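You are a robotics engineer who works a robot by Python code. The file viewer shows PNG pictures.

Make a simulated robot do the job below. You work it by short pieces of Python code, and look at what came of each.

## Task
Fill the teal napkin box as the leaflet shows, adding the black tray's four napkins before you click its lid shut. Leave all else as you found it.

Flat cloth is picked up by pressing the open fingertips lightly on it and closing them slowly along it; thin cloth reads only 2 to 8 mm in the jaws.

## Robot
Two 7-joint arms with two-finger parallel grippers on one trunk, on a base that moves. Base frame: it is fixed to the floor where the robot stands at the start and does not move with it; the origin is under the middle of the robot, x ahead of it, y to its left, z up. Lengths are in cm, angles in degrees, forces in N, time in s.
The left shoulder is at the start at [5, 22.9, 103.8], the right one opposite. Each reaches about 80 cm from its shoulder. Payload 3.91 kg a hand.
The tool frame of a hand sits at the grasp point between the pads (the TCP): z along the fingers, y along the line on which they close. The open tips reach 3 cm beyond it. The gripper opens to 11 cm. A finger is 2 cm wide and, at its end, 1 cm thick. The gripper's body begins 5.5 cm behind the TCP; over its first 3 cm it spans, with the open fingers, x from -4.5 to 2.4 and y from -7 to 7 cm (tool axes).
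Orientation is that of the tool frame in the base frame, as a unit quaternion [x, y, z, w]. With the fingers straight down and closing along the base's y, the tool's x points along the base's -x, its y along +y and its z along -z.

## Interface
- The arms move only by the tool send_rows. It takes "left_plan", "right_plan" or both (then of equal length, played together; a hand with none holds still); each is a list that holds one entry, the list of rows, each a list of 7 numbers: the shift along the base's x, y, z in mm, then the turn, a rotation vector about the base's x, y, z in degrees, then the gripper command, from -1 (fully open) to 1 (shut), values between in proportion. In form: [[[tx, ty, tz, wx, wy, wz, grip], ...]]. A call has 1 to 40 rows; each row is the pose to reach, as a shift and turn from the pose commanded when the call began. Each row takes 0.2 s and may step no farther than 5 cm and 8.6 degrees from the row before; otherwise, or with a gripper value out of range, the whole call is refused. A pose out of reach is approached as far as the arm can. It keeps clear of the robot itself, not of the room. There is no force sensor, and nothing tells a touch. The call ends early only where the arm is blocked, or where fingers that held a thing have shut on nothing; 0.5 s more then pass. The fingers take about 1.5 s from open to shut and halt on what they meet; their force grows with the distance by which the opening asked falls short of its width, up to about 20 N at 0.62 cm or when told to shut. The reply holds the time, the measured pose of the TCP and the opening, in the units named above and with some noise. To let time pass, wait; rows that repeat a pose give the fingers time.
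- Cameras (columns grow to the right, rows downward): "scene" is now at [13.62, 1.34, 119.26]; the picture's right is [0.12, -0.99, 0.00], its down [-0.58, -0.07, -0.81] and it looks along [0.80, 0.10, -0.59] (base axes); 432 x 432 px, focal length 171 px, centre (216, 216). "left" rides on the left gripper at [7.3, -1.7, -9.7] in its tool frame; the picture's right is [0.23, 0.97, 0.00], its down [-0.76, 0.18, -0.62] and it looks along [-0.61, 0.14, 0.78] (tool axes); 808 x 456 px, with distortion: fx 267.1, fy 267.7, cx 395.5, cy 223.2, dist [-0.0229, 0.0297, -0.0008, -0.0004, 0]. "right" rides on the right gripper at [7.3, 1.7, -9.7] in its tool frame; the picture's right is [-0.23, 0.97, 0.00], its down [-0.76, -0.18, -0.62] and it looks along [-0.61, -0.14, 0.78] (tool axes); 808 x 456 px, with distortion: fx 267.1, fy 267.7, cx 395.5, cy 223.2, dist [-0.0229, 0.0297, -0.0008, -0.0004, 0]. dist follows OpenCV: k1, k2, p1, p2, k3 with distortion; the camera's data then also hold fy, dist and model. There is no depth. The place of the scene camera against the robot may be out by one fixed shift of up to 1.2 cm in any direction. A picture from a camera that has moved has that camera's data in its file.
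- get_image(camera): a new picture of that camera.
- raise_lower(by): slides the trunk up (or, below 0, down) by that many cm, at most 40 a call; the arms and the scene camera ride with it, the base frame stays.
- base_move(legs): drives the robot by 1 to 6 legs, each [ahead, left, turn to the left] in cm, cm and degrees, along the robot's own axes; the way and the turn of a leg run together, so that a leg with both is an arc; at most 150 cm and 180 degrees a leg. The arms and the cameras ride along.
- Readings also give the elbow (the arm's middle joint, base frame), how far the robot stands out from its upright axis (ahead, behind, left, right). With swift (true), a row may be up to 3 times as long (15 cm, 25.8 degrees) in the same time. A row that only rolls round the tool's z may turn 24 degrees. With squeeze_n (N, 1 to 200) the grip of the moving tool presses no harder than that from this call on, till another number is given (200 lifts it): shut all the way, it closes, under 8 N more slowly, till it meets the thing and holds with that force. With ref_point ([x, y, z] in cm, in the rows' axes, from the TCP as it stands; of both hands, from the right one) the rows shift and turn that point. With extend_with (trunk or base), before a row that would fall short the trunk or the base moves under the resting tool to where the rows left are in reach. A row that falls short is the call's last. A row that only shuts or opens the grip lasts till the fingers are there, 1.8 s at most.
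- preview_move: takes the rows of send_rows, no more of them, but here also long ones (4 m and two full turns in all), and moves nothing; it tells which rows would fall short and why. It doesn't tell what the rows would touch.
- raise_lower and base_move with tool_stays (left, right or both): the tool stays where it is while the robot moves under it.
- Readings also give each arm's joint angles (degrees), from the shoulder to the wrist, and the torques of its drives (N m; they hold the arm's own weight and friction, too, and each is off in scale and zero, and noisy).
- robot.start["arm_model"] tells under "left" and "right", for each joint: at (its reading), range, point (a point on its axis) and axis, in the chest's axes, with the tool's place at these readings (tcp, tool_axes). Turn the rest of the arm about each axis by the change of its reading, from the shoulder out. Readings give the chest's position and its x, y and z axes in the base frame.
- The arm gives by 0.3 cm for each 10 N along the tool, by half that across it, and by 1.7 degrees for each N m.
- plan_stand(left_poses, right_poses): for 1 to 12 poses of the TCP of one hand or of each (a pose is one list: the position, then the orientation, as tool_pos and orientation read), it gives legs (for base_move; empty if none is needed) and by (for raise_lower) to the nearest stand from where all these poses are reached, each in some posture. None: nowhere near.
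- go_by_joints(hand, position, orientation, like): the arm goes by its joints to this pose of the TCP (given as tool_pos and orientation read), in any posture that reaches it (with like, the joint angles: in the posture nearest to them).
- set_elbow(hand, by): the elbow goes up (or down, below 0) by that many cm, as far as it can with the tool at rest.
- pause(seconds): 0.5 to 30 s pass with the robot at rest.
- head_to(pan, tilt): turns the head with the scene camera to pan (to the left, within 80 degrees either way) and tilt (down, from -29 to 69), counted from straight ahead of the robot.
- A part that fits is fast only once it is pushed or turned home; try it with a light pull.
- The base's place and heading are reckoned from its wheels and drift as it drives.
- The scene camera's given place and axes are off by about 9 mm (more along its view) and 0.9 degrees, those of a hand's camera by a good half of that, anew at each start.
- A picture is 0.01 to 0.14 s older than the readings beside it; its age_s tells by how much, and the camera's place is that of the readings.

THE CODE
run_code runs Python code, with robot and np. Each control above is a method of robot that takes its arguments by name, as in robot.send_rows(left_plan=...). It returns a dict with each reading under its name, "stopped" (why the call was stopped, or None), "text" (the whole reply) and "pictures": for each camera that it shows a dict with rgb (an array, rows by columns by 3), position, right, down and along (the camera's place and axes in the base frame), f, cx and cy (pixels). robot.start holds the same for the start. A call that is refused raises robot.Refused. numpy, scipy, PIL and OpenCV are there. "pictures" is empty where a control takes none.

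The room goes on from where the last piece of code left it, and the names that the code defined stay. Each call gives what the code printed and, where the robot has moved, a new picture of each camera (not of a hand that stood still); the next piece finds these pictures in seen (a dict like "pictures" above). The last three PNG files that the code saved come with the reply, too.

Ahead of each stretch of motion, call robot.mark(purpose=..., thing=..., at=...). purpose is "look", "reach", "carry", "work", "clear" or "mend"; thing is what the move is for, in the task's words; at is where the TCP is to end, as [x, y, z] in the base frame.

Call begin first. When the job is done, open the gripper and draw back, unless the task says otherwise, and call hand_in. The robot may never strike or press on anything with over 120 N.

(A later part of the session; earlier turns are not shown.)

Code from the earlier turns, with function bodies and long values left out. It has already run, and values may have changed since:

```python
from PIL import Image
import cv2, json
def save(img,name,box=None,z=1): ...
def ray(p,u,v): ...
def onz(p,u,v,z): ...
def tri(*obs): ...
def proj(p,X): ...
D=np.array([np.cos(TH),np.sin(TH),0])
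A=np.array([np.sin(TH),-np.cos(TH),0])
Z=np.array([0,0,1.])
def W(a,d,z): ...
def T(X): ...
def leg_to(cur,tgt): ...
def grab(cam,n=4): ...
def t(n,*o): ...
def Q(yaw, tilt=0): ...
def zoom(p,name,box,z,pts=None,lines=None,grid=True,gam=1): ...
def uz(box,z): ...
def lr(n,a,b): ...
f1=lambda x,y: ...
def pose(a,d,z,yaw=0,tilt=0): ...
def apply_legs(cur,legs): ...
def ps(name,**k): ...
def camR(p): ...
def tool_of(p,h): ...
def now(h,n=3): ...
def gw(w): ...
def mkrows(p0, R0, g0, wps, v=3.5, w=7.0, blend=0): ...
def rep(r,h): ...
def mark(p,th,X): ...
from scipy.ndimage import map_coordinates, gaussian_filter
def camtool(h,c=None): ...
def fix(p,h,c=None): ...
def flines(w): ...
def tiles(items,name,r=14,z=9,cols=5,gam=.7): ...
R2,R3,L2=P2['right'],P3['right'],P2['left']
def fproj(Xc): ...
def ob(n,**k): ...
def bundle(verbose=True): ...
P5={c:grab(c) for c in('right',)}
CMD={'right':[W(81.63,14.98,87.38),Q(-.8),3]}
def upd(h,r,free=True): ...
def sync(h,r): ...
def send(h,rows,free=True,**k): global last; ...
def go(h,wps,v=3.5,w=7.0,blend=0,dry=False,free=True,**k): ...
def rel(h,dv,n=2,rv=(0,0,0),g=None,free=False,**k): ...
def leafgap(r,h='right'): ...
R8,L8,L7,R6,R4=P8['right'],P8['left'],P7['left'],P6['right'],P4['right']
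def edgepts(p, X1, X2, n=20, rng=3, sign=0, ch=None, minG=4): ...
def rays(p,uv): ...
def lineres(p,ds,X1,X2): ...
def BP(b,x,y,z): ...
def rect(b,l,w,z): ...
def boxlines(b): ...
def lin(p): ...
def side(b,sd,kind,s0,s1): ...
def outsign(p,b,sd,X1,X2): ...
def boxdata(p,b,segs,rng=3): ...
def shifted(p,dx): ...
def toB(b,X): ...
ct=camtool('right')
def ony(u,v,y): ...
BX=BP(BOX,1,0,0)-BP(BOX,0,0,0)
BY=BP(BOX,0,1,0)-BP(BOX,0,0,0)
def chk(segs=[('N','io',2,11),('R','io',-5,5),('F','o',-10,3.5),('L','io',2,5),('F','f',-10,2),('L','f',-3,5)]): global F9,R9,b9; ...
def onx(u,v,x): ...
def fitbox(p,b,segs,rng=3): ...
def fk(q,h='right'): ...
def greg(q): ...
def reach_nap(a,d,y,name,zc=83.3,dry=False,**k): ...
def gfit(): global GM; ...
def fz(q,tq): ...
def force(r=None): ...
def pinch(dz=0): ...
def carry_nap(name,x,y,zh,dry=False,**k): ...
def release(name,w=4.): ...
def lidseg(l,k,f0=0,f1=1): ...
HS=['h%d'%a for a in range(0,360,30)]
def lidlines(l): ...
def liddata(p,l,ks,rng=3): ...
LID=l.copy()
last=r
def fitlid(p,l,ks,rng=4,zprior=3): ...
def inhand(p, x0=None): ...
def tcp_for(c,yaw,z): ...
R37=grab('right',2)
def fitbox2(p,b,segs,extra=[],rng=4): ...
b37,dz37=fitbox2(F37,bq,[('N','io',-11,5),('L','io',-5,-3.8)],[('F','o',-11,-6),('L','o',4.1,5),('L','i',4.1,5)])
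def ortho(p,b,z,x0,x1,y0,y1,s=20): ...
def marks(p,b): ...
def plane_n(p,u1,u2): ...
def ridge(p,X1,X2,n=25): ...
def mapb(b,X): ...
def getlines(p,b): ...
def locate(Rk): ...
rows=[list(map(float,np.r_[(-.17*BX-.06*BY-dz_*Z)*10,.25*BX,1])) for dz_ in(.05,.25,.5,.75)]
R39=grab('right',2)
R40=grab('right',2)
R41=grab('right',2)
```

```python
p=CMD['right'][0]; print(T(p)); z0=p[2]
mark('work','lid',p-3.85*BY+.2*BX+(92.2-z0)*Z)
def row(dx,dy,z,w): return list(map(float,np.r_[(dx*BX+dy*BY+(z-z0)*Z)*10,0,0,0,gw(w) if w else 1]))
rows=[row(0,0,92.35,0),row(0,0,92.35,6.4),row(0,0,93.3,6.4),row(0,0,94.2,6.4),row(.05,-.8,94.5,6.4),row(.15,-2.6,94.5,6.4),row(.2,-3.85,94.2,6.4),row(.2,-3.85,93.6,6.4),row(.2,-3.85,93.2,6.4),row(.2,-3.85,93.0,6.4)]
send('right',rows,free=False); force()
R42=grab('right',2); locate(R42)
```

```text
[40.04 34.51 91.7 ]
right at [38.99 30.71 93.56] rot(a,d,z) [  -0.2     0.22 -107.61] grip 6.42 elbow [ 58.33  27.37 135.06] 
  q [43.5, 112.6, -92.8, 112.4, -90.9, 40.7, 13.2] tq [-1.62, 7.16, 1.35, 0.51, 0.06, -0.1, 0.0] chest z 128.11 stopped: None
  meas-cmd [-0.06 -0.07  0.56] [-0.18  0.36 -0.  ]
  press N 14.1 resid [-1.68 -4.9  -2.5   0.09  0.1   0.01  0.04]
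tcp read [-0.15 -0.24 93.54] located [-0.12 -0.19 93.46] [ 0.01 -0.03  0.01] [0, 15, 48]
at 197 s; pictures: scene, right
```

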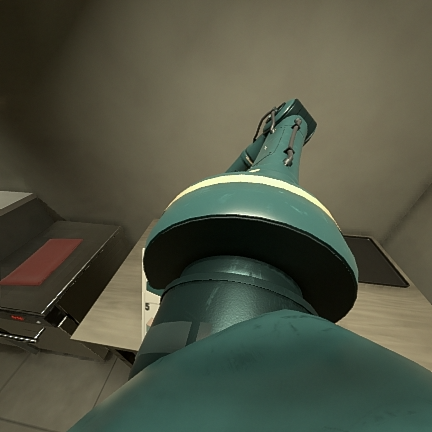

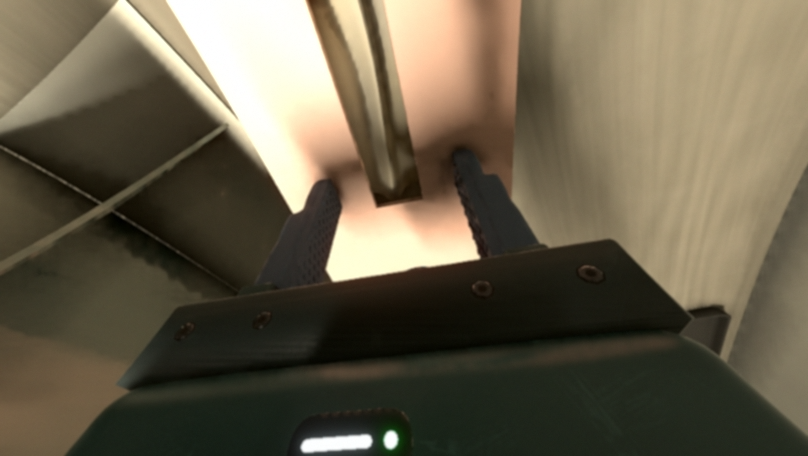

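```python
lon=np.r_[b37[:3],LID[3],LID[4],90.3,LID[6:]]
kp=[('+y',.2,.44),('-y',.25,.5),('s+y',.1,.8),('s-y',.2,.9),'s+x']
def lidnow(Rk):
    l_=fitlid(fix(Rk,'right'),lon,kp,rng=6,zprior=.1); tp=tool_of(Rk,'right')[0]; c=locate(Rk); print('  tcp above lid',(tp[2]-l_[5]).round(2),'lid top',(c[2]-tp[2]+l_[5]).round(2)); return l_
lidnow(R42)
rel('right',-.65*Z,n=4); force()
R43=grab('right',2); lidnow(R43)
def flow(a,b,pts):
    g=lambda p: cv2.cvtColor(p['rgb'],cv2.COLOR_RGB2GRAY); p0=np.float32(pts).reshape(-1,1,2)
    return (cv2.calcOpticalFlowPyrLK(g(a),g(b),p0,None,winSize=(21,21),maxLevel=1)[0]-p0)[:,0]
fp=[(106,207),(226,126),(722,309),(377,206),(422,198),(20,138)]
print(flow(R42,R43,fp))
```

```text
lid [ 38.83  30.65 -17.39  90.31] rms 0.85 33
tcp read [-0.15 -0.24 93.54] located [-0.12 -0.19 93.46] [ 0.01 -0.03  0.01] [0, 15, 48]
  tcp above lid 3.23 lid top 90.23
right at [38.99 30.71 93.55] rot(a,d,z) [  -0.12    0.05 -107.61] grip 6.42 elbow [ 58.06  27.42 135.03] 
  q [43.5, 112.4, -92.8, 112.1, -90.6, 40.7, 12.9] tq [-4.5, 2.16, -0.72, 0.79, -0.1, -0.52, 0.06] chest z 127.9 stopped: None
  meas-cmd [-0.06 -0.07  1.2 ] [-0.26  0.22 -0.  ]
  press N 28.2 resid [-4.2  -9.53 -4.95  0.43 -0.07 -0.41  0.1 ]
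lid [ 38.83  30.65 -17.37  90.3 ] rms 0.86 33
tcp read [-0.15 -0.24 93.53] located [-0.12 -0.19 93.45] [ 0.01 -0.03  0.01] [0, 15, 48]
  tcp above lid 3.23 lid top 90.23
[[-0.05  0.04]
 [ 0.03 -0.04]
 [ 0.02 -0.1 ]
 [-0.02  0.08]
 [ 0.11  0.16]
 [-0.03 -0.15]]
at 198 s; pictures: scene
```

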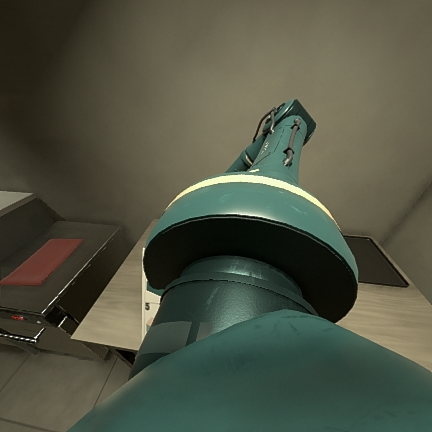

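```python
rel('right',-.8*Z,n=4); force()
R44=grab('right',2); lidnow(R44); print(flow(R43,R44,fp))
lh=dict(ct,rgb=R37['rgb'])
zoom(lh,'a.png',(190,15,270,105),12,lines=[[(8,-5.27,2.31+k),(0,-5.27,2.31+k)] for k in(0,.3,.6)],gam=1.2)
```

```text
right at [39.   30.7  93.54] rot(a,d,z) [  -0.02    0.3  -107.61] grip 6.42 elbow [ 58.24  27.28 135.04] 
  q [43.3, 112.1, -92.8, 111.6, -90.3, 40.6, 12.6] tq [-6.13, -5.04, -2.81, 1.03, 0.07, -1.09, 0.03] chest z 127.93 stopped: None
  meas-cmd [-0.05 -0.08  1.99] [-0.04  0.28 -0.  ]
  press N 43.4 resid [ -5.65 -16.24  -7.41   0.73   0.1   -0.98   0.07]
lid [ 38.84  30.64 -17.42  90.3 ] rms 0.91 32
tcp read [-0.15 -0.25 93.52] located [-0.12 -0.2  93.45] [ 0.01 -0.03  0.01] [0, 15, 48]
  tcp above lid 3.23 lid top 90.22
[[-0.29  0.05]
 [ 0.18 -0.06]
 [ 0.26 -0.07]
 [-0.03  0.17]
 [ 0.03  0.42]
 [ 0.89 -0.38]]
at 199 s; pictures: scene, a.png
```

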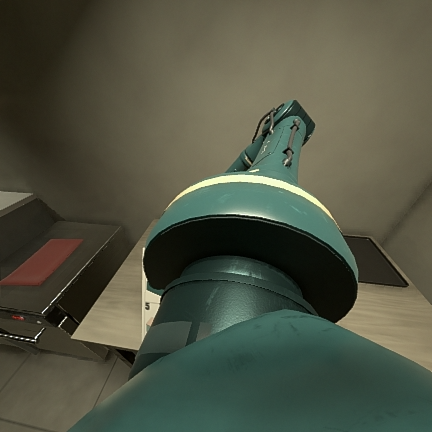

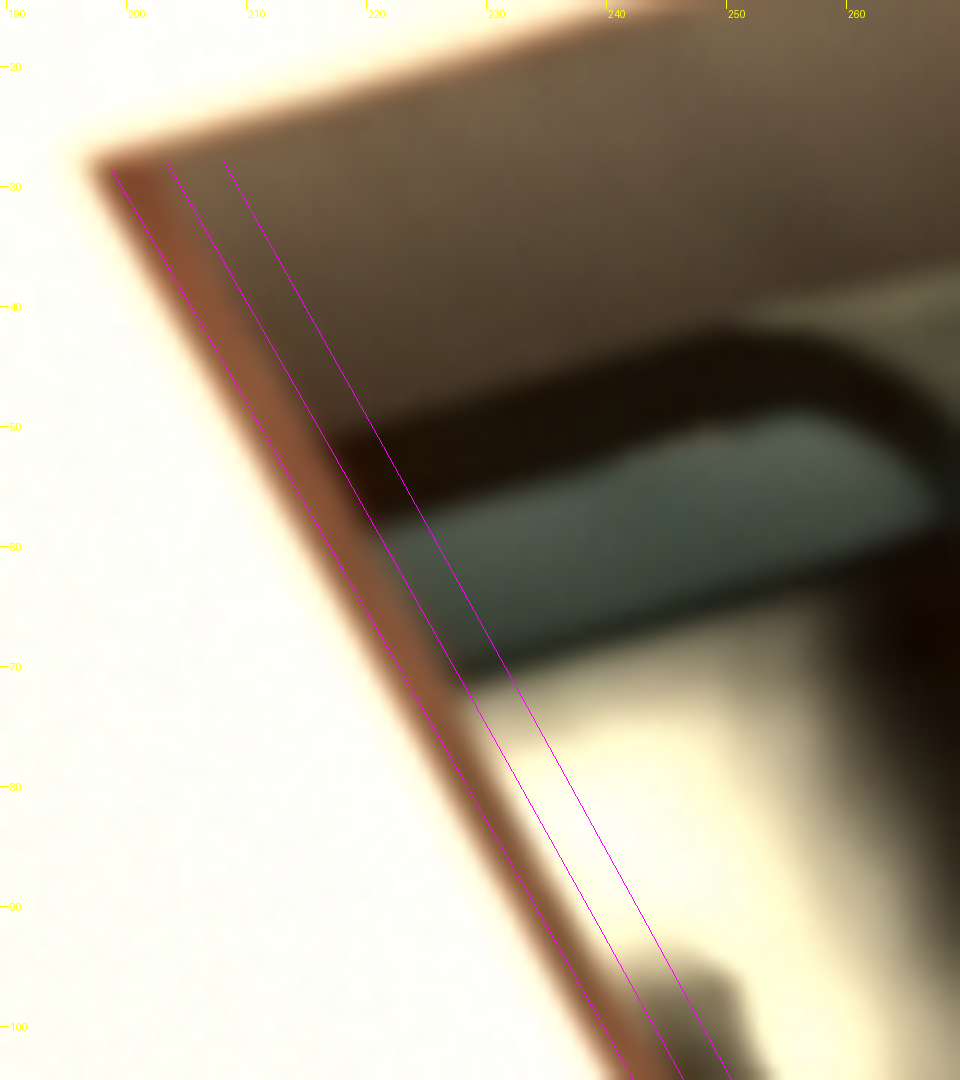

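```python
F44=fix(R44,'right')
l44=fitlid(F44,np.r_[38.85,30.65,-17.8,lon[3:]],[('+y',.22,.44),('-y',.55,.76),('s+y',.1,.8),('s-y',.2,.9),'s+x'],rng=3,zprior=.1)
print(toB(l44,tool_of(R44,'right')[0]))
zoom(F44,'a.png',(130,0,580,290),3,lines=lidlines(l44))
```

```text
lid [ 38.83  30.63 -17.6   90.3 ] rms 0.7 34
[-0.02  0.02 93.52]
at 199 s; pictures: a.png
```

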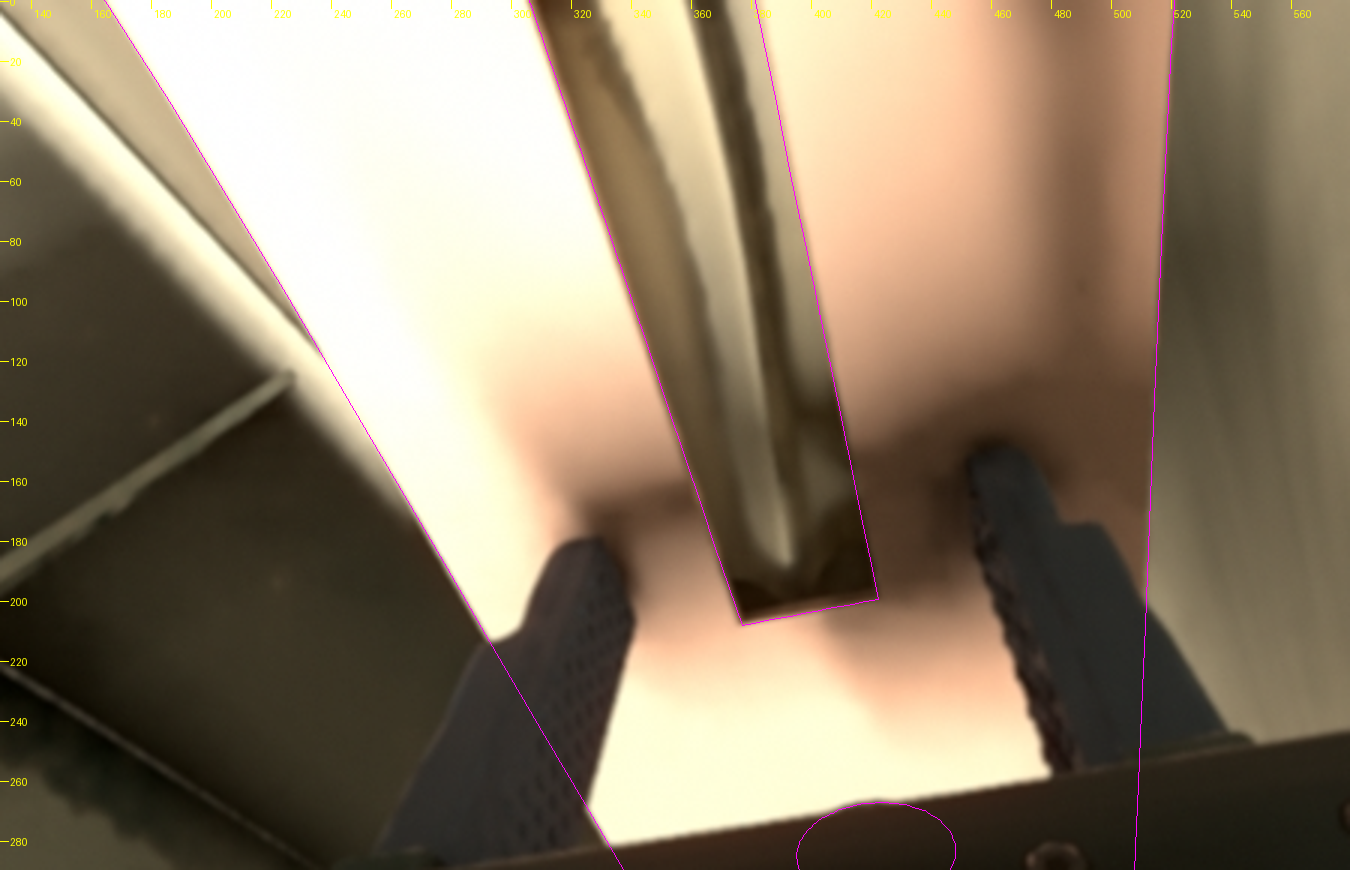

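```python
p=CMD['right'][0]; z0=p[2]
mark('work','lid',p+3.85*BY-.15*BX+(93.1-z0)*Z)
rows=[row(0,0,92.6,6.4),row(0,0,93.8,6.4),row(0,.4,94.4,6.4),row(-.1,2.2,94.5,6.4),row(-.15,3.7,94.3,6.4),row(-.15,3.85,93.9,6.4),row(-.15,3.85,93.1,6.4),row(-.15,3.85,92.5,6.4),row(-.15,3.85,92.5,0)]
send('right',rows,free=False); force()
R45=grab('right',2); locate(R45); inhand(R45)
assert 4.7<last['right_grip_width']<5.2
rel('right',.6*Z,n=3); force()
R46=grab('right',2); locate(R46); inhand(R46)
Image.fromarray(np.hstack([cv2.resize((255*(q['rgb'][0:240,170:480]/255.)**.75).astype(np.uint8),None,fx=2.5,fy=2.5,interpolation=cv2.INTER_CUBIC) for q in(R45,R46)])).save('a.png')
```

```text
right at [39.98 34.59 92.55] rot(a,d,z) [   0.32    0.45 -107.55] grip 4.93 elbow [ 57.69  27.42 134.57] 
  q [43.2, 111.3, -94.5, 104.3, -83.5, 39.2, 2.7] tq [0.94, 13.38, 3.63, -0.23, -0.04, -0.11, -0.1] chest z 127.9 stopped: None
  meas-cmd [-0.1   0.1   0.05] [0.24 0.11 0.06]
  press N -1.3 resid [ 0.54  0.14  0.23 -0.22 -0.   -0.   -0.06]
tcp read [-0.28  3.96 92.64] located [-0.31  3.89 92.62] [-0.01  0.03 -0.02] [18, 12, 36]
tool vs lid: shift [0.   0.03 0.31] turn [ 0.77 -0.12  0.08] rms 0.34 60
right at [39.96 34.51 92.97] rot(a,d,z) [   0.62    0.47 -107.61] grip 4.93 elbow [ 58.24  27.31 134.93] 
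  q [43.0, 112.0, -93.8, 105.0, -84.1, 39.8, 3.3] tq [2.6, 15.7, 4.32, -0.59, 0.21, -0.1, -0.11] chest z 127.89 stopped: None
  meas-cmd [-0.12  0.02 -0.13] [ 0.41 -0.08 -0.  ]
  press N -6.8 resid [ 2.04  2.27  1.01 -0.63  0.26  0.01 -0.07]
tcp read [-0.38  3.85 93.07] located [-0.33  3.89 92.99] [ 0.   -0.02  0.01] [21, 15, 38]
tool vs lid: shift [0.   0.03 0.31] turn [ 0.75 -0.05  0.04] rms 0.43 60
at 203 s; pictures: scene, right, left, a.png
```

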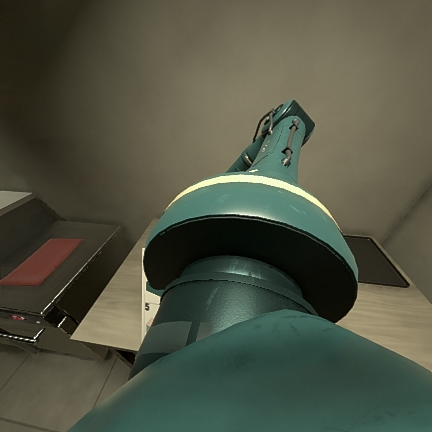

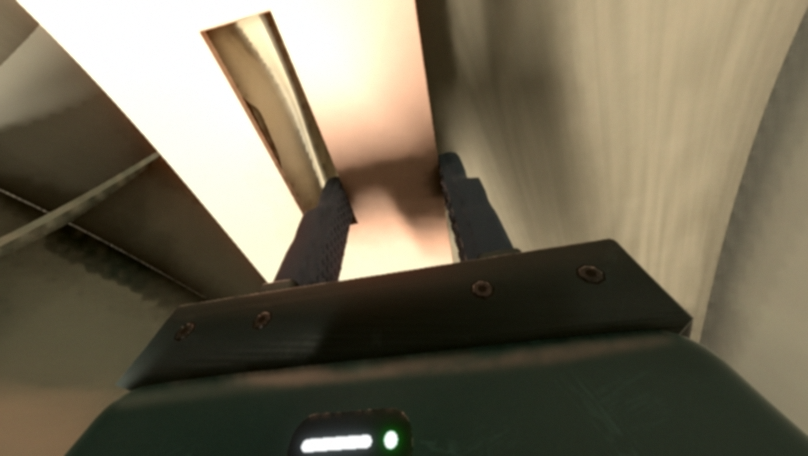

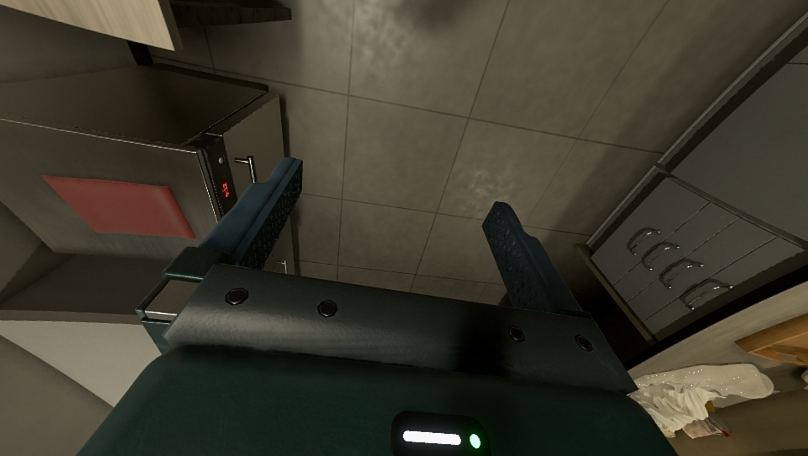

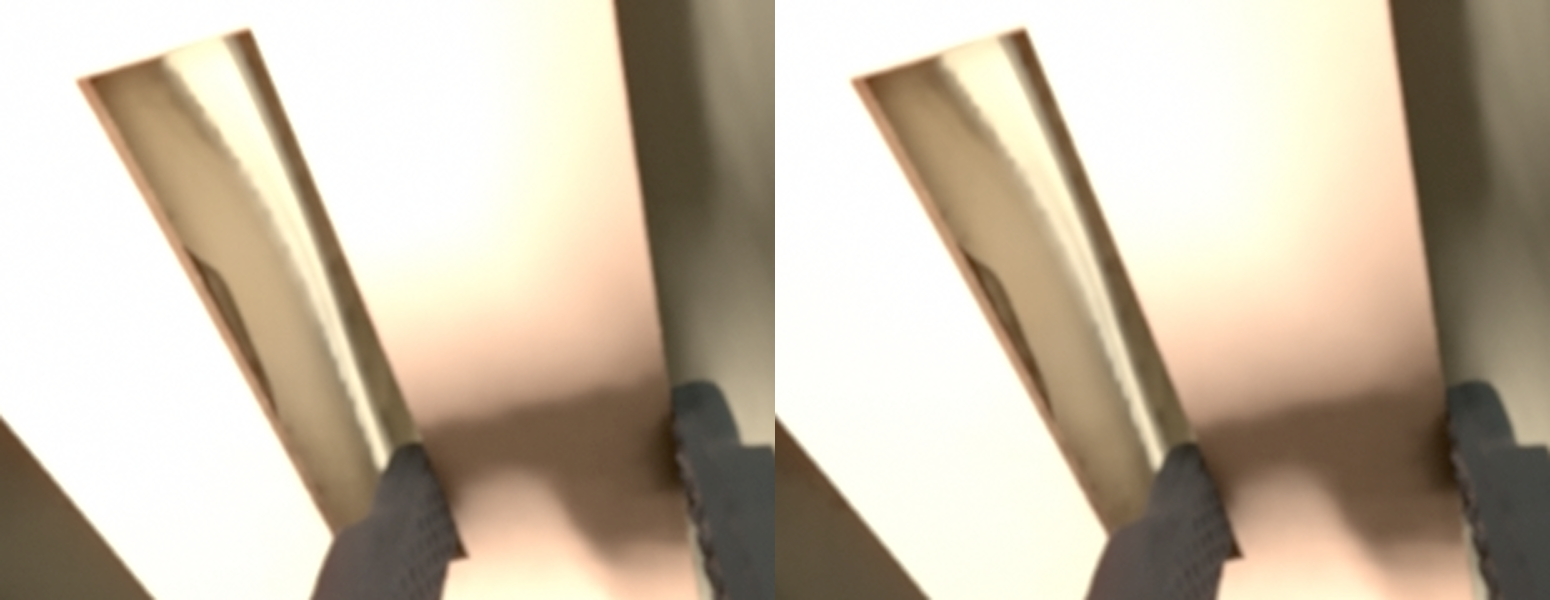

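```python
def prof(p,v,u0,u1): return p['rgb'][v-2:v+3,u0:u1].astype(float).mean((0,2))
for n,q in(('lid 4 mm up',R39),('lid down',R40),('before pull',R45),('pulled',R46)):
    out=[]
    for v,u0,u1,sg in((108,254,270,1),(125,262,276,1),(60,272,290,-1),(100,290,305,-1)):
        g=sg*gaussian_filter(prof(q,v,u0,u1),1,order=1); i=1+np.argmax(g[1:-1]); out.append(u0+i+.5*(g[i-1]-g[i+1])/(g[i-1]-2*g[i]+g[i+1]))
    print(n,np.array(out))
# tube
F3=fix(R3,'right');F4=fix(R4,'right');F5=fix(P5['right'],'right')
X,e=tri((F3,495,37.5),(F5,647,118));print('tube top',T(X),e)
cir=lambda c,r,z:[W(c[0]+r*np.cos(t_),c[1]+r*np.sin(t_),z) for t_ in np.linspace(0,2*np.pi,25)]
c=T(X)
zoom(F5,'a.png',(400,0,808,240),3,lines=[cir(c,1.85,c[2]),cir(c,1.85,c[2]-2.5),cir(c,1.85,79.85)],gam=.8)
zoom(F3,'b.png',(400,0,560,100),6,lines=[cir(c,1.85,c[2]),cir(c,1.85,79.85)],gam=.8)
```

```text
lid 4 mm up [260.82 268.53 283.28 299.26]
lid down [256.47 265.13 280.01 296.02]
before pull [256.92 265.77 280.57 296.57]
pulled [256.97 265.96 280.47 296.71]
tube top [75.65 10.41 92.38] [0.05, 0.05]
at 203 s; pictures: a.png, b.png
```

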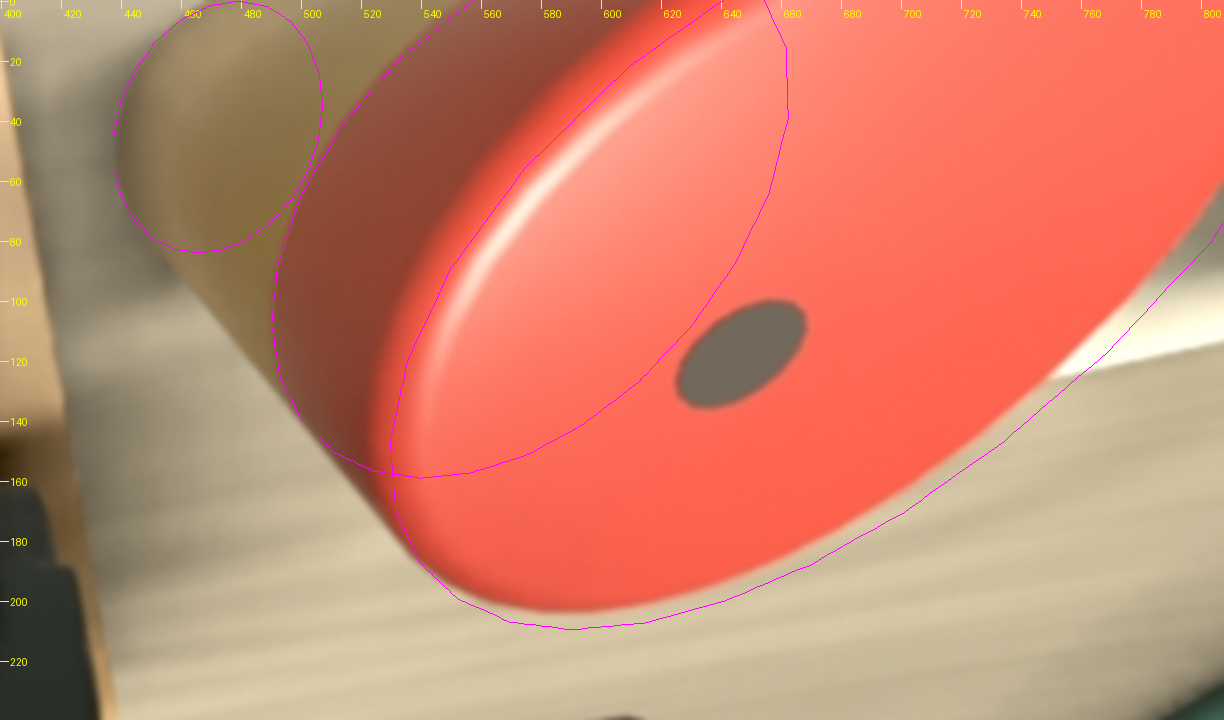

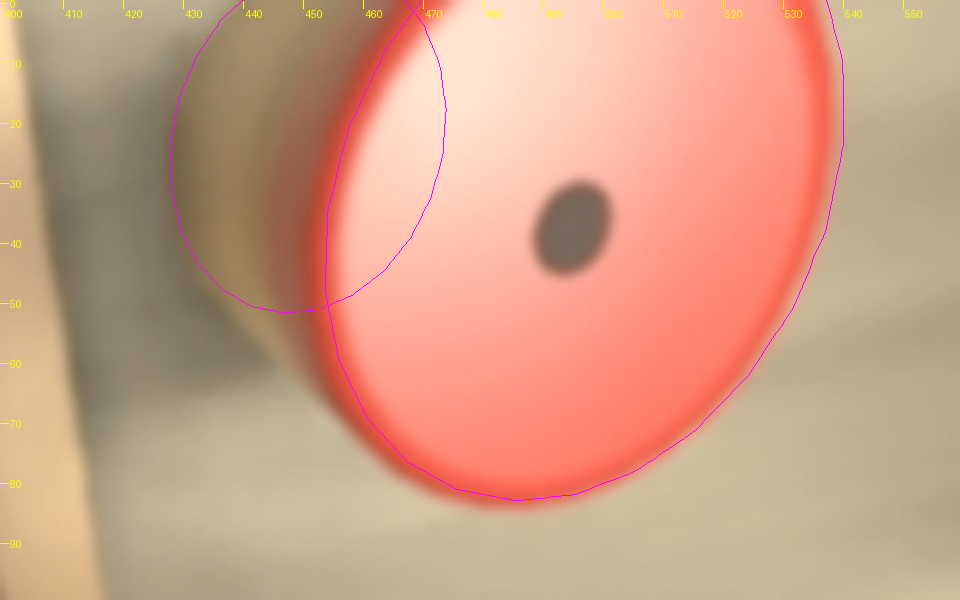

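```python
p=CMD['right'][0]; z0=p[2]
mark('clear','lid',p+(98-z0)*Z)
send('right',[row(0,0,92.75,0),row(0,0,92.45,0),row(0,0,92.45,6.3),row(0,0,93.3,6.3),row(0,0,95.5,6.3),row(0,0,98,6.3)])
TB=np.array([75.5,10.4])
wp=[(W(66,32,100),Q(-165)),(W(76,25,100),Q(-180)),(W(*TB,99),),(W(*TB,97),)]
go('right',wp+[(W(*TB,93.4),)],blend=1,dry=True)
```

```text
right at [39.87 34.42 97.97] rot(a,d,z) [   0.45    0.4  -107.61] grip 6.39 elbow [ 60.26  25.97 137.3 ] 
  q [45.3, 118.7, -88.8, 109.6, -81.6, 47.0, 1.4] tq [0.37, 11.89, 3.54, -0.44, 0.09, -0.06, -0.14] chest z 127.82 stopped: None
  meas-cmd [-0.21 -0.08 -0.03] [ 0.27  0.   -0.  ]
19 right hand would fall short: row 14, 15, 16, 17, 18, 19 (row 14: joint 2, 3 at its end (1 is at the shoulder); short by 1.0 cm and 0.0 degrees; another posture of the arm reaches the last pose; with extend_with the robot looks for a place from which the rows are in reach)
at 205 s; pictures: scene, right
```

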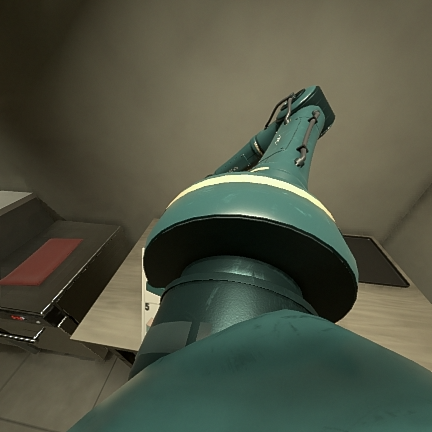

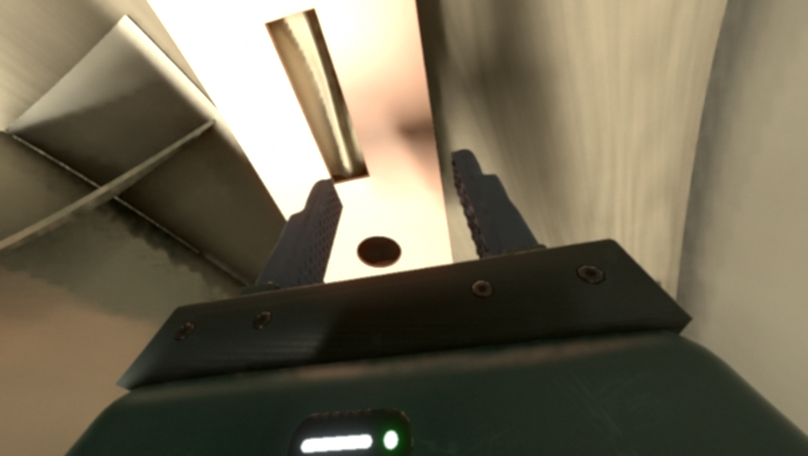

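```python
R47=grab('right',2);F47=fix(R47,'right')
l47=fitlid(F47,l44,[('+y',.22,.44),('-y',.55,.76),'s+y','s-y','s+x','s-x']+HS,rng=5,zprior=1)
print('cabinets at',T(onz(fix(grab('left',1),'left'),625,205,0)))
mark('reach','red-capped tube',W(*TB,93.5))
base=last['robot x, y, heading']; g=W(74,-34.5,0)
r=robot.base_move(legs=[leg_to(base,[g[0],g[1],43.7+72])]); rep(r,'right'); sync('right',r); last=r
base=r['robot x, y, heading']; print(T([base[0],base[1],0]),base[2]-43.7); leafgap(r)
wp=[(W(77,21,100),Q(-170)),(W(TB[0],TB[1]+1,99.5),Q(-180)),(W(*TB,97),)]
go('right',wp+[(W(*TB,93.4),),(W(*TB,106),)],blend=1,dry=True)
```

```text
lid [ 38.98  30.95 -17.67  90.35] rms 0.79 70
cabinets at [ -58.45 -195.12    0.  ]
right at [75.92 26.07 97.92] rot(a,d,z) [   0.46    0.41 -120.88] grip 6.39 elbow [ 94.19  13.29 137.13] 
  q [45.3, 118.7, -88.9, 109.6, -81.6, 47.0, 1.4] tq [-0.49, 12.15, 3.82, -0.5, 0.01, -0.11, -0.06] chest z 127.86 stopped: None
[ 74.21 -34.26   0.  ] 72.8
shoulder [ 76.75 -10.7  127.86] reach 38.2 axis gaps upper/fore 35.0 18.5
17 right hand would fall short: row 16, 17 (row 16: joint 4 at its end (1 is at the shoulder); short by 3.1 cm and 0.0 degrees; the last pose is in reach with the trunk moved by -15.0 cm; with extend_with the robot looks for a place from which the rows are in reach)
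at 208 s; pictures: scene, right, left
```

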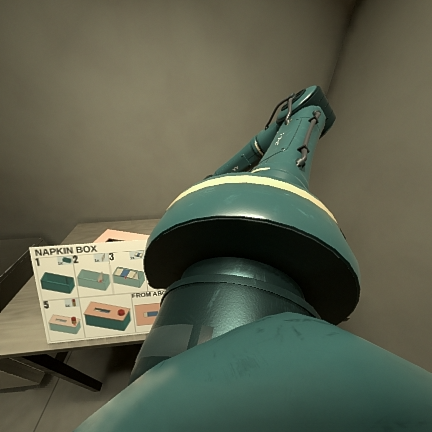

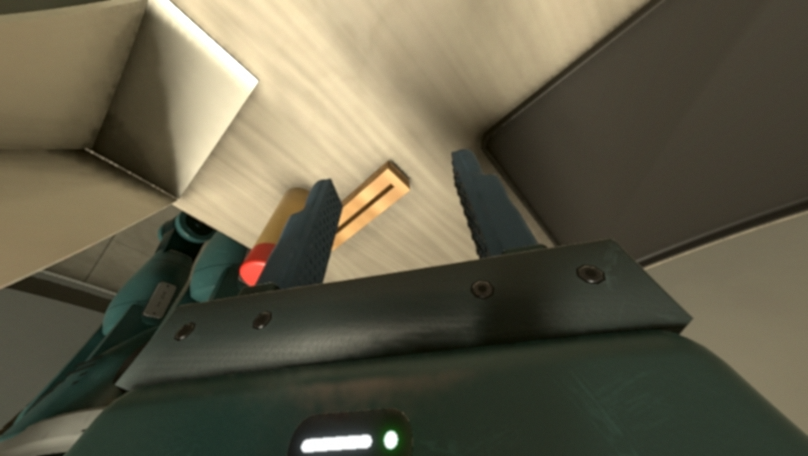

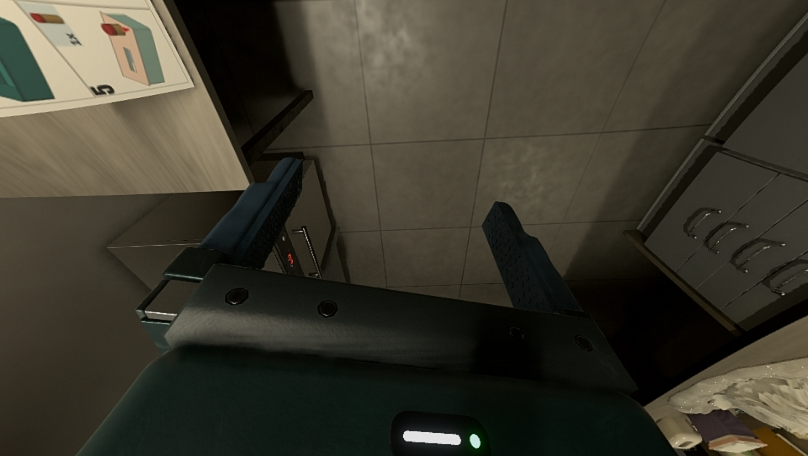

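```python
wp=[(W(76.5,21,98),Q(-168)),(W(TB[0],TB[1]+2,97.3),Q(-180)),(W(*TB,96),)]
go('right',wp+[(W(*TB,93.4),),(W(TB[0],TB[1]+.5,96),),(W(75,20,106),)],blend=.6,dry=True)
go('right',wp,v=3,blend=.6); leafgap(last); force()
R48=grab('right',2);F48=fix(R48,'right')
zoom(F48,'a.png',(270,60,520,280),5,lines=[cir(TB,1.85,92.3),cir(TB,.28,92.3),cir(TB,1.85,79.85)],gam=.8)
```

```text
17 every row is in reach
right at [75.42 10.27 95.96] rot(a,d,z) [  0.27  -0.3  179.99] grip 6.39 elbow [ 93.59  12.96 138.57] 
  q [40.2, 120.6, -96.3, 139.4, -117.9, 39.9, 103.0] tq [-1.11, 10.01, 2.52, 1.67, 0.06, -0.08, -0.12] chest z 128.01 stopped: None
  meas-cmd [-0.08 -0.13 -0.04] [ 0.19  0.17 -0.01]
shoulder [ 76.71 -10.88 128.01] reach 24.8 axis gaps upper/fore 35.3 14.4
  press N -1.0 resid [ 0.48 -0.58  0.39 -0.37  0.1   0.03 -0.08]
at 211 s; pictures: scene, right, a.png
```

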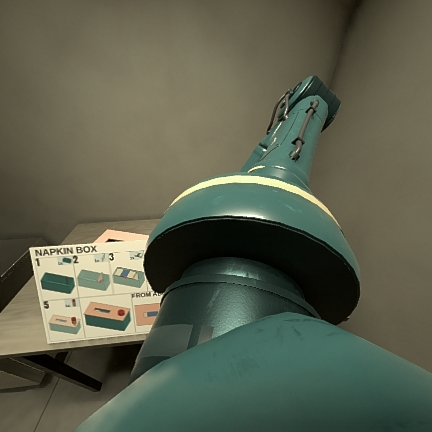

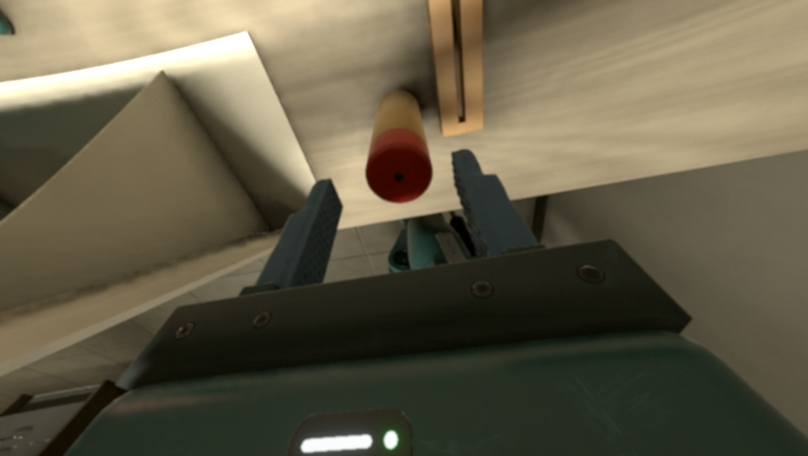

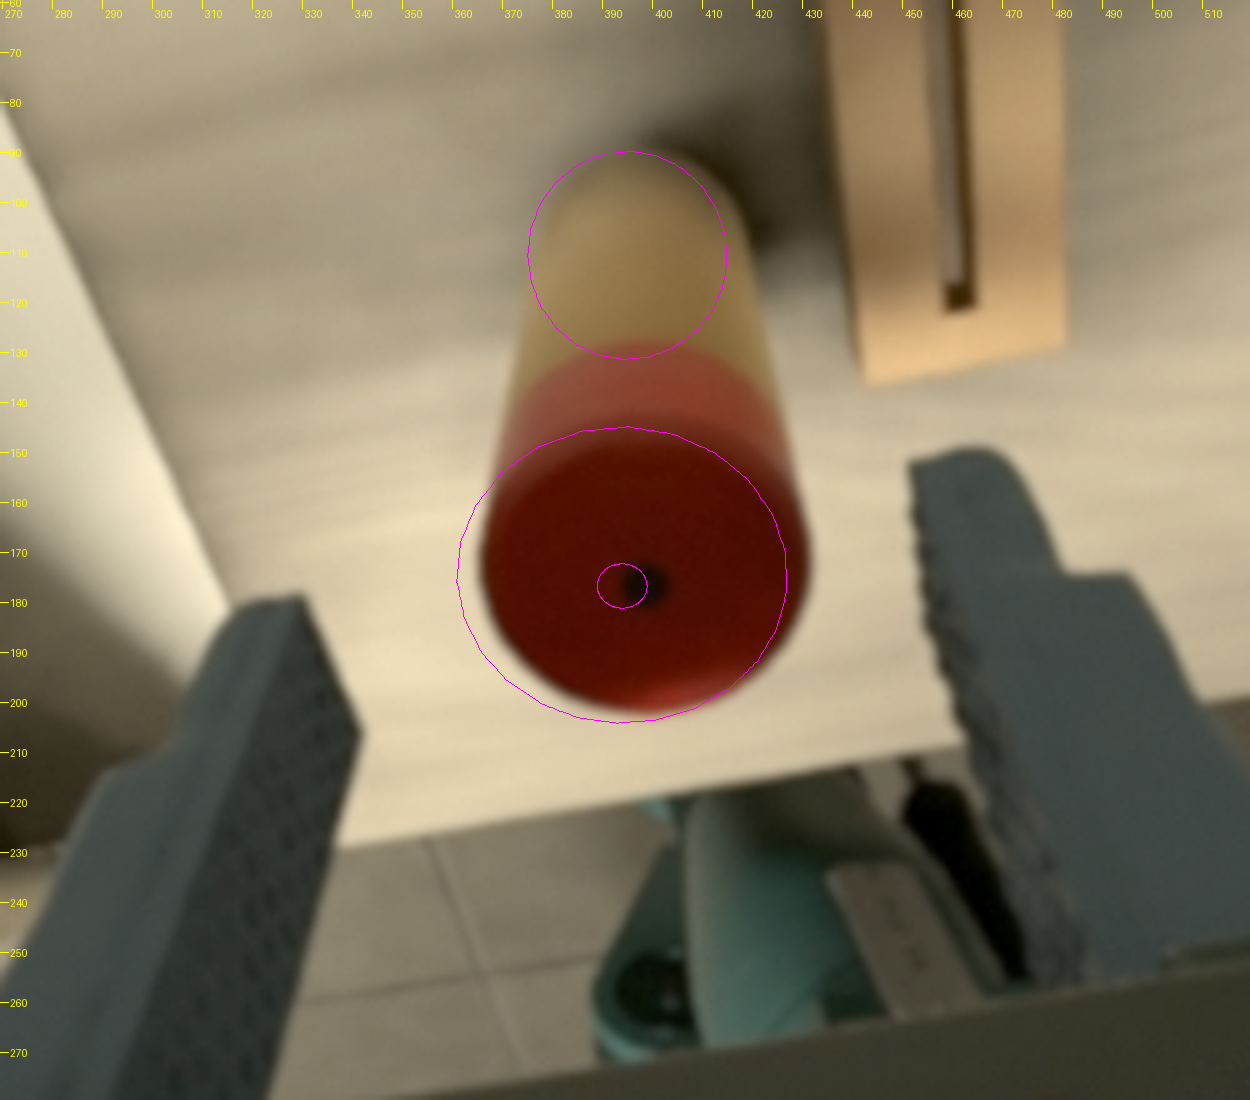

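```python
X=onz(F48,398.6,176.7,92.3); tp,tr=tool_of(R48,'right'); print(T(X),T(tp))
dv=X+1.3*Z-tp; p=CMD['right'][0]
go('right',[(p+dv*[1,1,.35],None,gw(5.8)),(p+dv,None,gw(5))],v=1.2)
send('right',[[0,0,0,0,0,0,gw(4.3)],[0,0,0,0,0,0,gw(3.7)],[0,0,0,0,0,0,1.]],free=False); force()
R49=grab('right',2)
assert 3.3<last['right_grip_width']<4
HOLE=BP(l47,LID[9],0,0); print('hole',T(HOLE))
mark('carry','red-capped tube',HOLE+94*Z)
p=CMD['right'][0]
wp=[(p+2.5*Z+.3*D,),(W(75,19,104),),(W(72,28,107),),(HOLE+4*A+107*Z,),(HOLE+105.2*Z,)]
go('right',wp,v=3,blend=.7,dry=True)
zoom(dict(ct,rgb=R49['rgb']),'a.png',(290,60,500,260),5,lines=[[(1.85*np.cos(t_),1.85*np.sin(t_),z) for t_ in np.linspace(0,2*np.pi,25)] for z in(1.3,13.75)],gam=.8)
```

```text
[75.76 10.34 92.3 ] [75.49 10.51 95.97]
right at [75.79 10.37 93.73] rot(a,d,z) [  -0.1     0.23 -179.91] grip 4.95 elbow [ 93.08  13.8  137.18] 
  q [40.7, 116.7, -100.8, 136.8, -123.9, 38.0, 107.1] tq [-1.57, 11.03, 2.47, 2.09, -0.01, -0.03, -0.06] chest z 128.01 stopped: None
  meas-cmd [0.06 0.2  0.12] [ 0.05 -0.02  0.1 ]
right at [75.8  10.38 93.72] rot(a,d,z) [  -0.1     0.23 -179.91] grip 3.73 elbow [ 93.08  13.8  137.18] 
  q [40.7, 116.7, -100.8, 136.8, -123.9, 38.1, 107.1] tq [-1.08, 10.35, 2.33, 2.01, -0.07, -0.05, -0.06] chest z 128.01 stopped: None
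  meas-cmd [0.05 0.14 0.07] [ 0.04 -0.01  0.07]
  press N -1.0 resid [ 0.29 -0.42  0.36 -0.23 -0.03  0.05 -0.02]
hole [47.77 28.15  0.  ]
18 every row is in reach
at 213 s; pictures: scene, right, a.png
```

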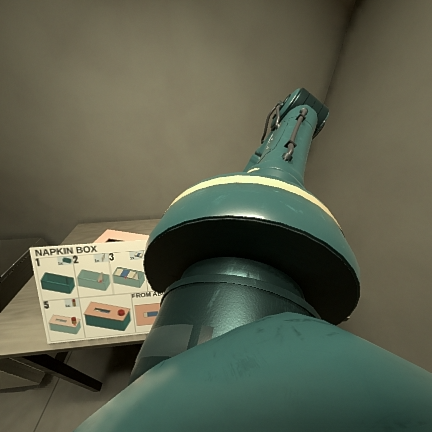

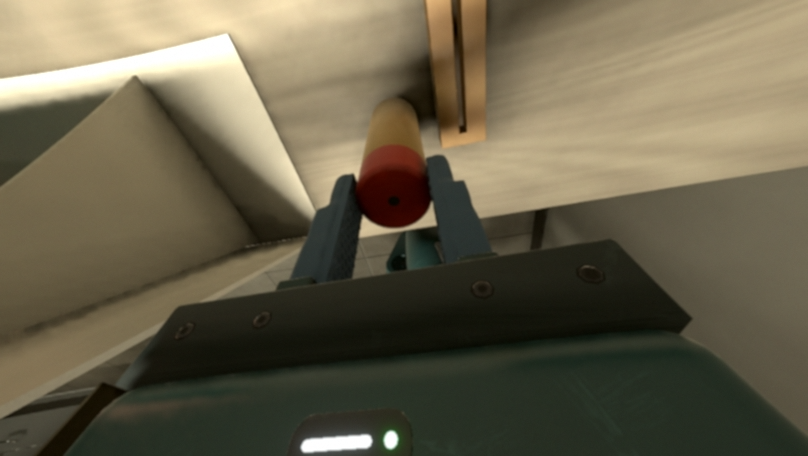

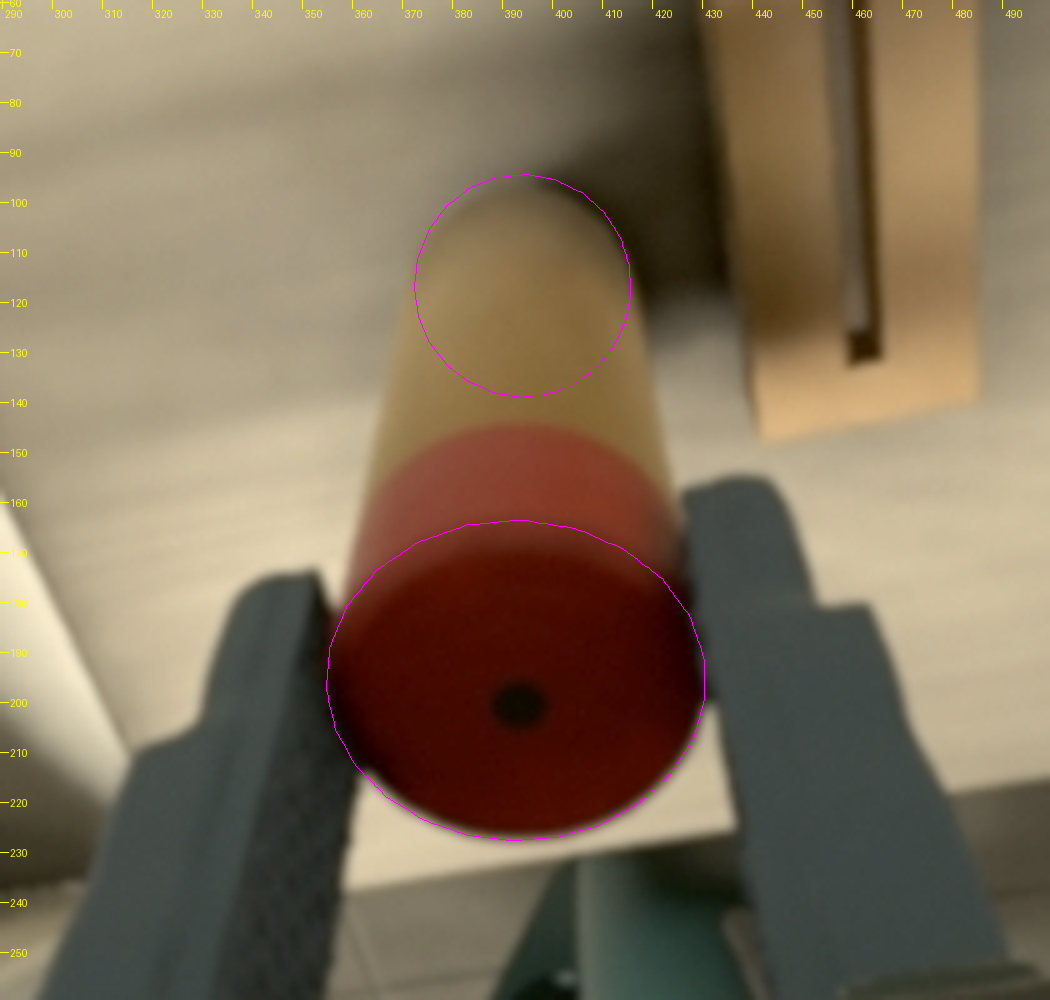

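```python
go('right',wp,v=3,blend=.7); leafgap(last); force()
R50=grab('right',2);F50=fix(R50,'right')
kt=[('+y',.45,.95),('+x',.05,.95),('-y',.25,.9),'s+y','s-y','s+x','s-x']
l50=fitlid(F50,np.r_[l47[:5],90.25,l47[6:]],kt,rng=7,zprior=1)
tp,tr=tool_of(R50,'right'); print('tube foot in lid',toB(l50,tp+tr.apply([0,0,13.8])),'hole x',LID[9])
zoom(F50,'a.png',(150,0,500,240),4,lines=lidlines(l50)+[[tp+tr.apply((1.85*np.cos(t_),1.85*np.sin(t_),13.8)) for t_ in np.linspace(0,2*np.pi,25)]])
```

```text
right at [ 47.72  28.47 105.02] rot(a,d,z) [   0.07    0.17 -179.91] grip 3.72 elbow [ 76.31  19.35 121.  ] 
  q [46.9, 70.0, -39.4, 80.9, -105.0, 96.7, 76.1] tq [13.2, 11.33, 5.32, 2.17, -0.05, -0.14, -0.1] chest z 127.98 stopped: None
  meas-cmd [-0.05  0.32 -0.18] [-0.01 -0.12  0.07]
shoulder [ 76.68 -10.87 127.98] reach 49.0 axis gaps upper/fore 19.0 17.3
  press N -0.1 resid [ 0.34  0.1  -0.11  0.1  -0.01 -0.03 -0.06]
lid [ 39.11  31.11 -17.66  90.34] rms 1.25 84
tube foot in lid [ 8.85  0.22 91.17] hole x 9.224737743689833
at 217 s; pictures: scene, right, a.png
```

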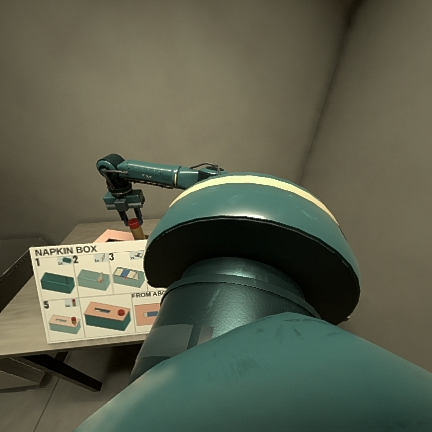

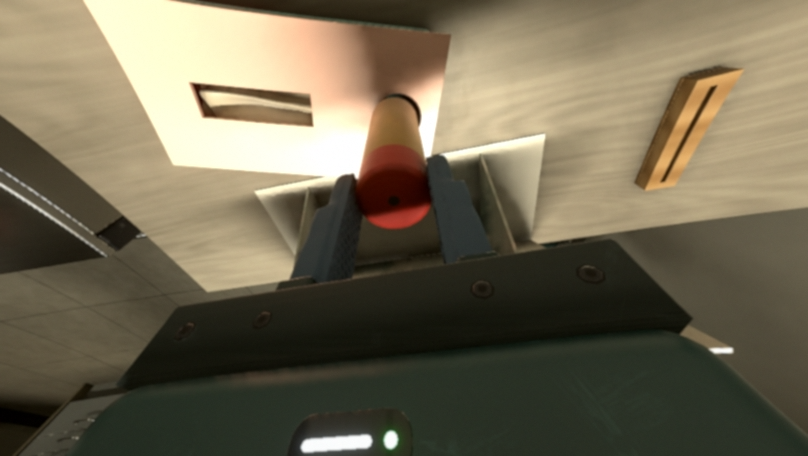

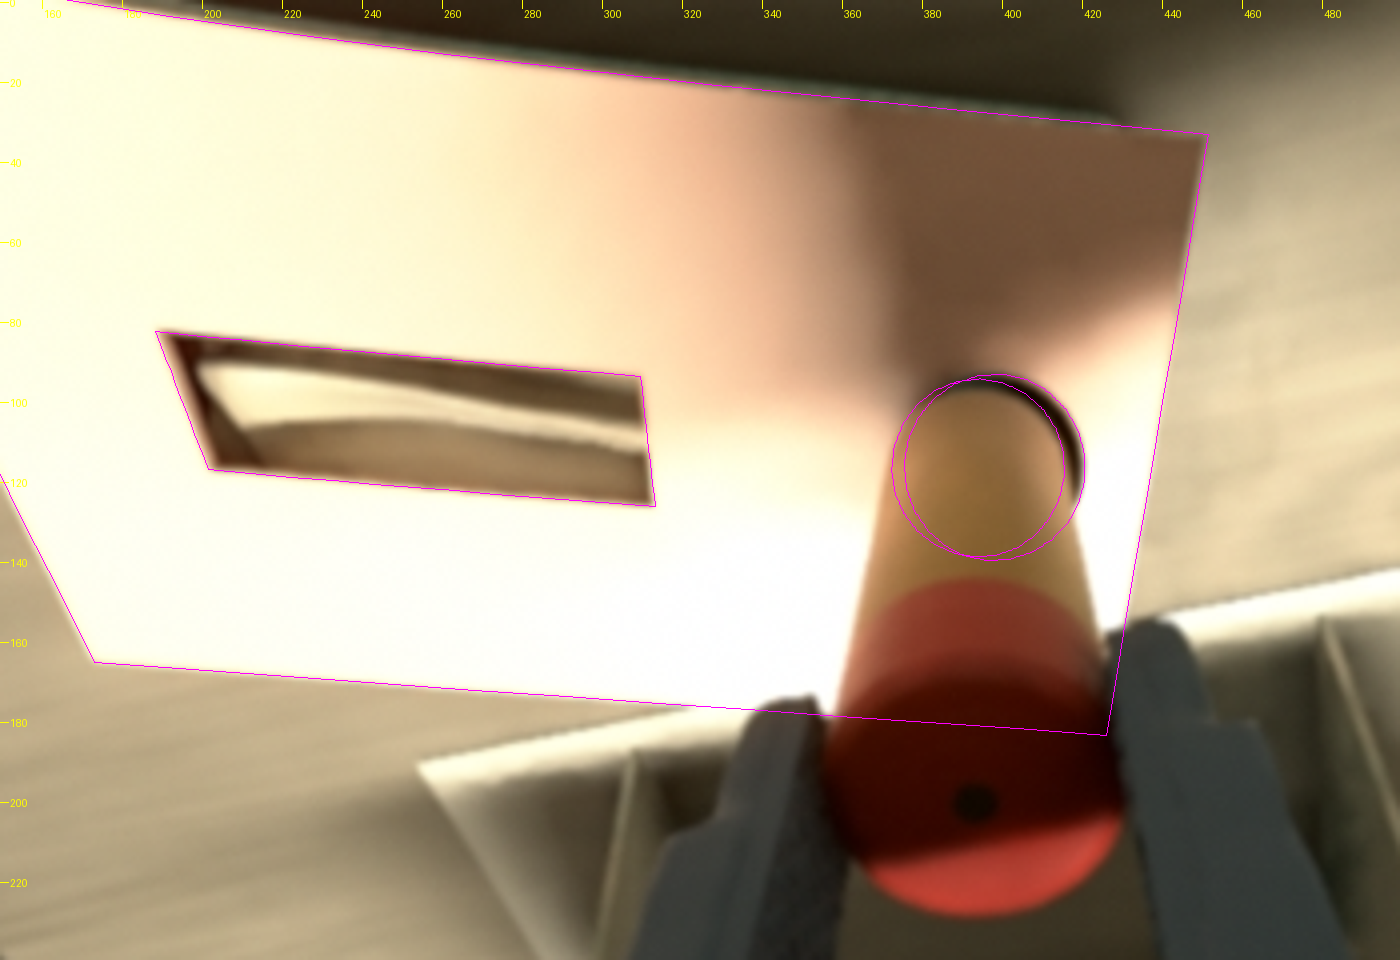

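```python
rows=[list(map(float,np.r_[(.35*BX-.1*BY-dz_*Z)*10,0,0,0,1])) for dz_ in(.2,.45)]
send('right',rows); force()
R51=grab('right',2);F51=fix(R51,'right')
l51=fitlid(F51,l50,kt,rng=4,zprior=1)
tp,tr=tool_of(R51,'right'); ft=toB(l51,tp+tr.apply([-.1,0,13.8])); print('tube foot in lid',ft,'hole x',LID[9])
zoom(F51,'a.png',(350,75,445,150),13)
```

```text
right at [ 48.05  28.14 104.42] rot(a,d,z) [  -0.1     0.23 -179.91] grip 3.72 elbow [ 76.51  19.38 120.92] 
  q [45.5, 70.9, -39.4, 82.2, -104.4, 95.6, 76.8] tq [13.0, 10.94, 5.24, 1.72, -0.07, -0.05, -0.07] chest z 127.98 stopped: None
  meas-cmd [-0.01  0.11 -0.29] [0.04 0.02 0.05]
  press N 0.6 resid [ 0.41 -0.53 -0.27 -0.35 -0.03  0.06 -0.03]
lid [ 39.2   31.03 -17.53  90.44] rms 0.45 82
tube foot in lid [ 9.28 -0.06 90.86] hole x 9.224737743689833
at 218 s; pictures: scene, right, a.png
```

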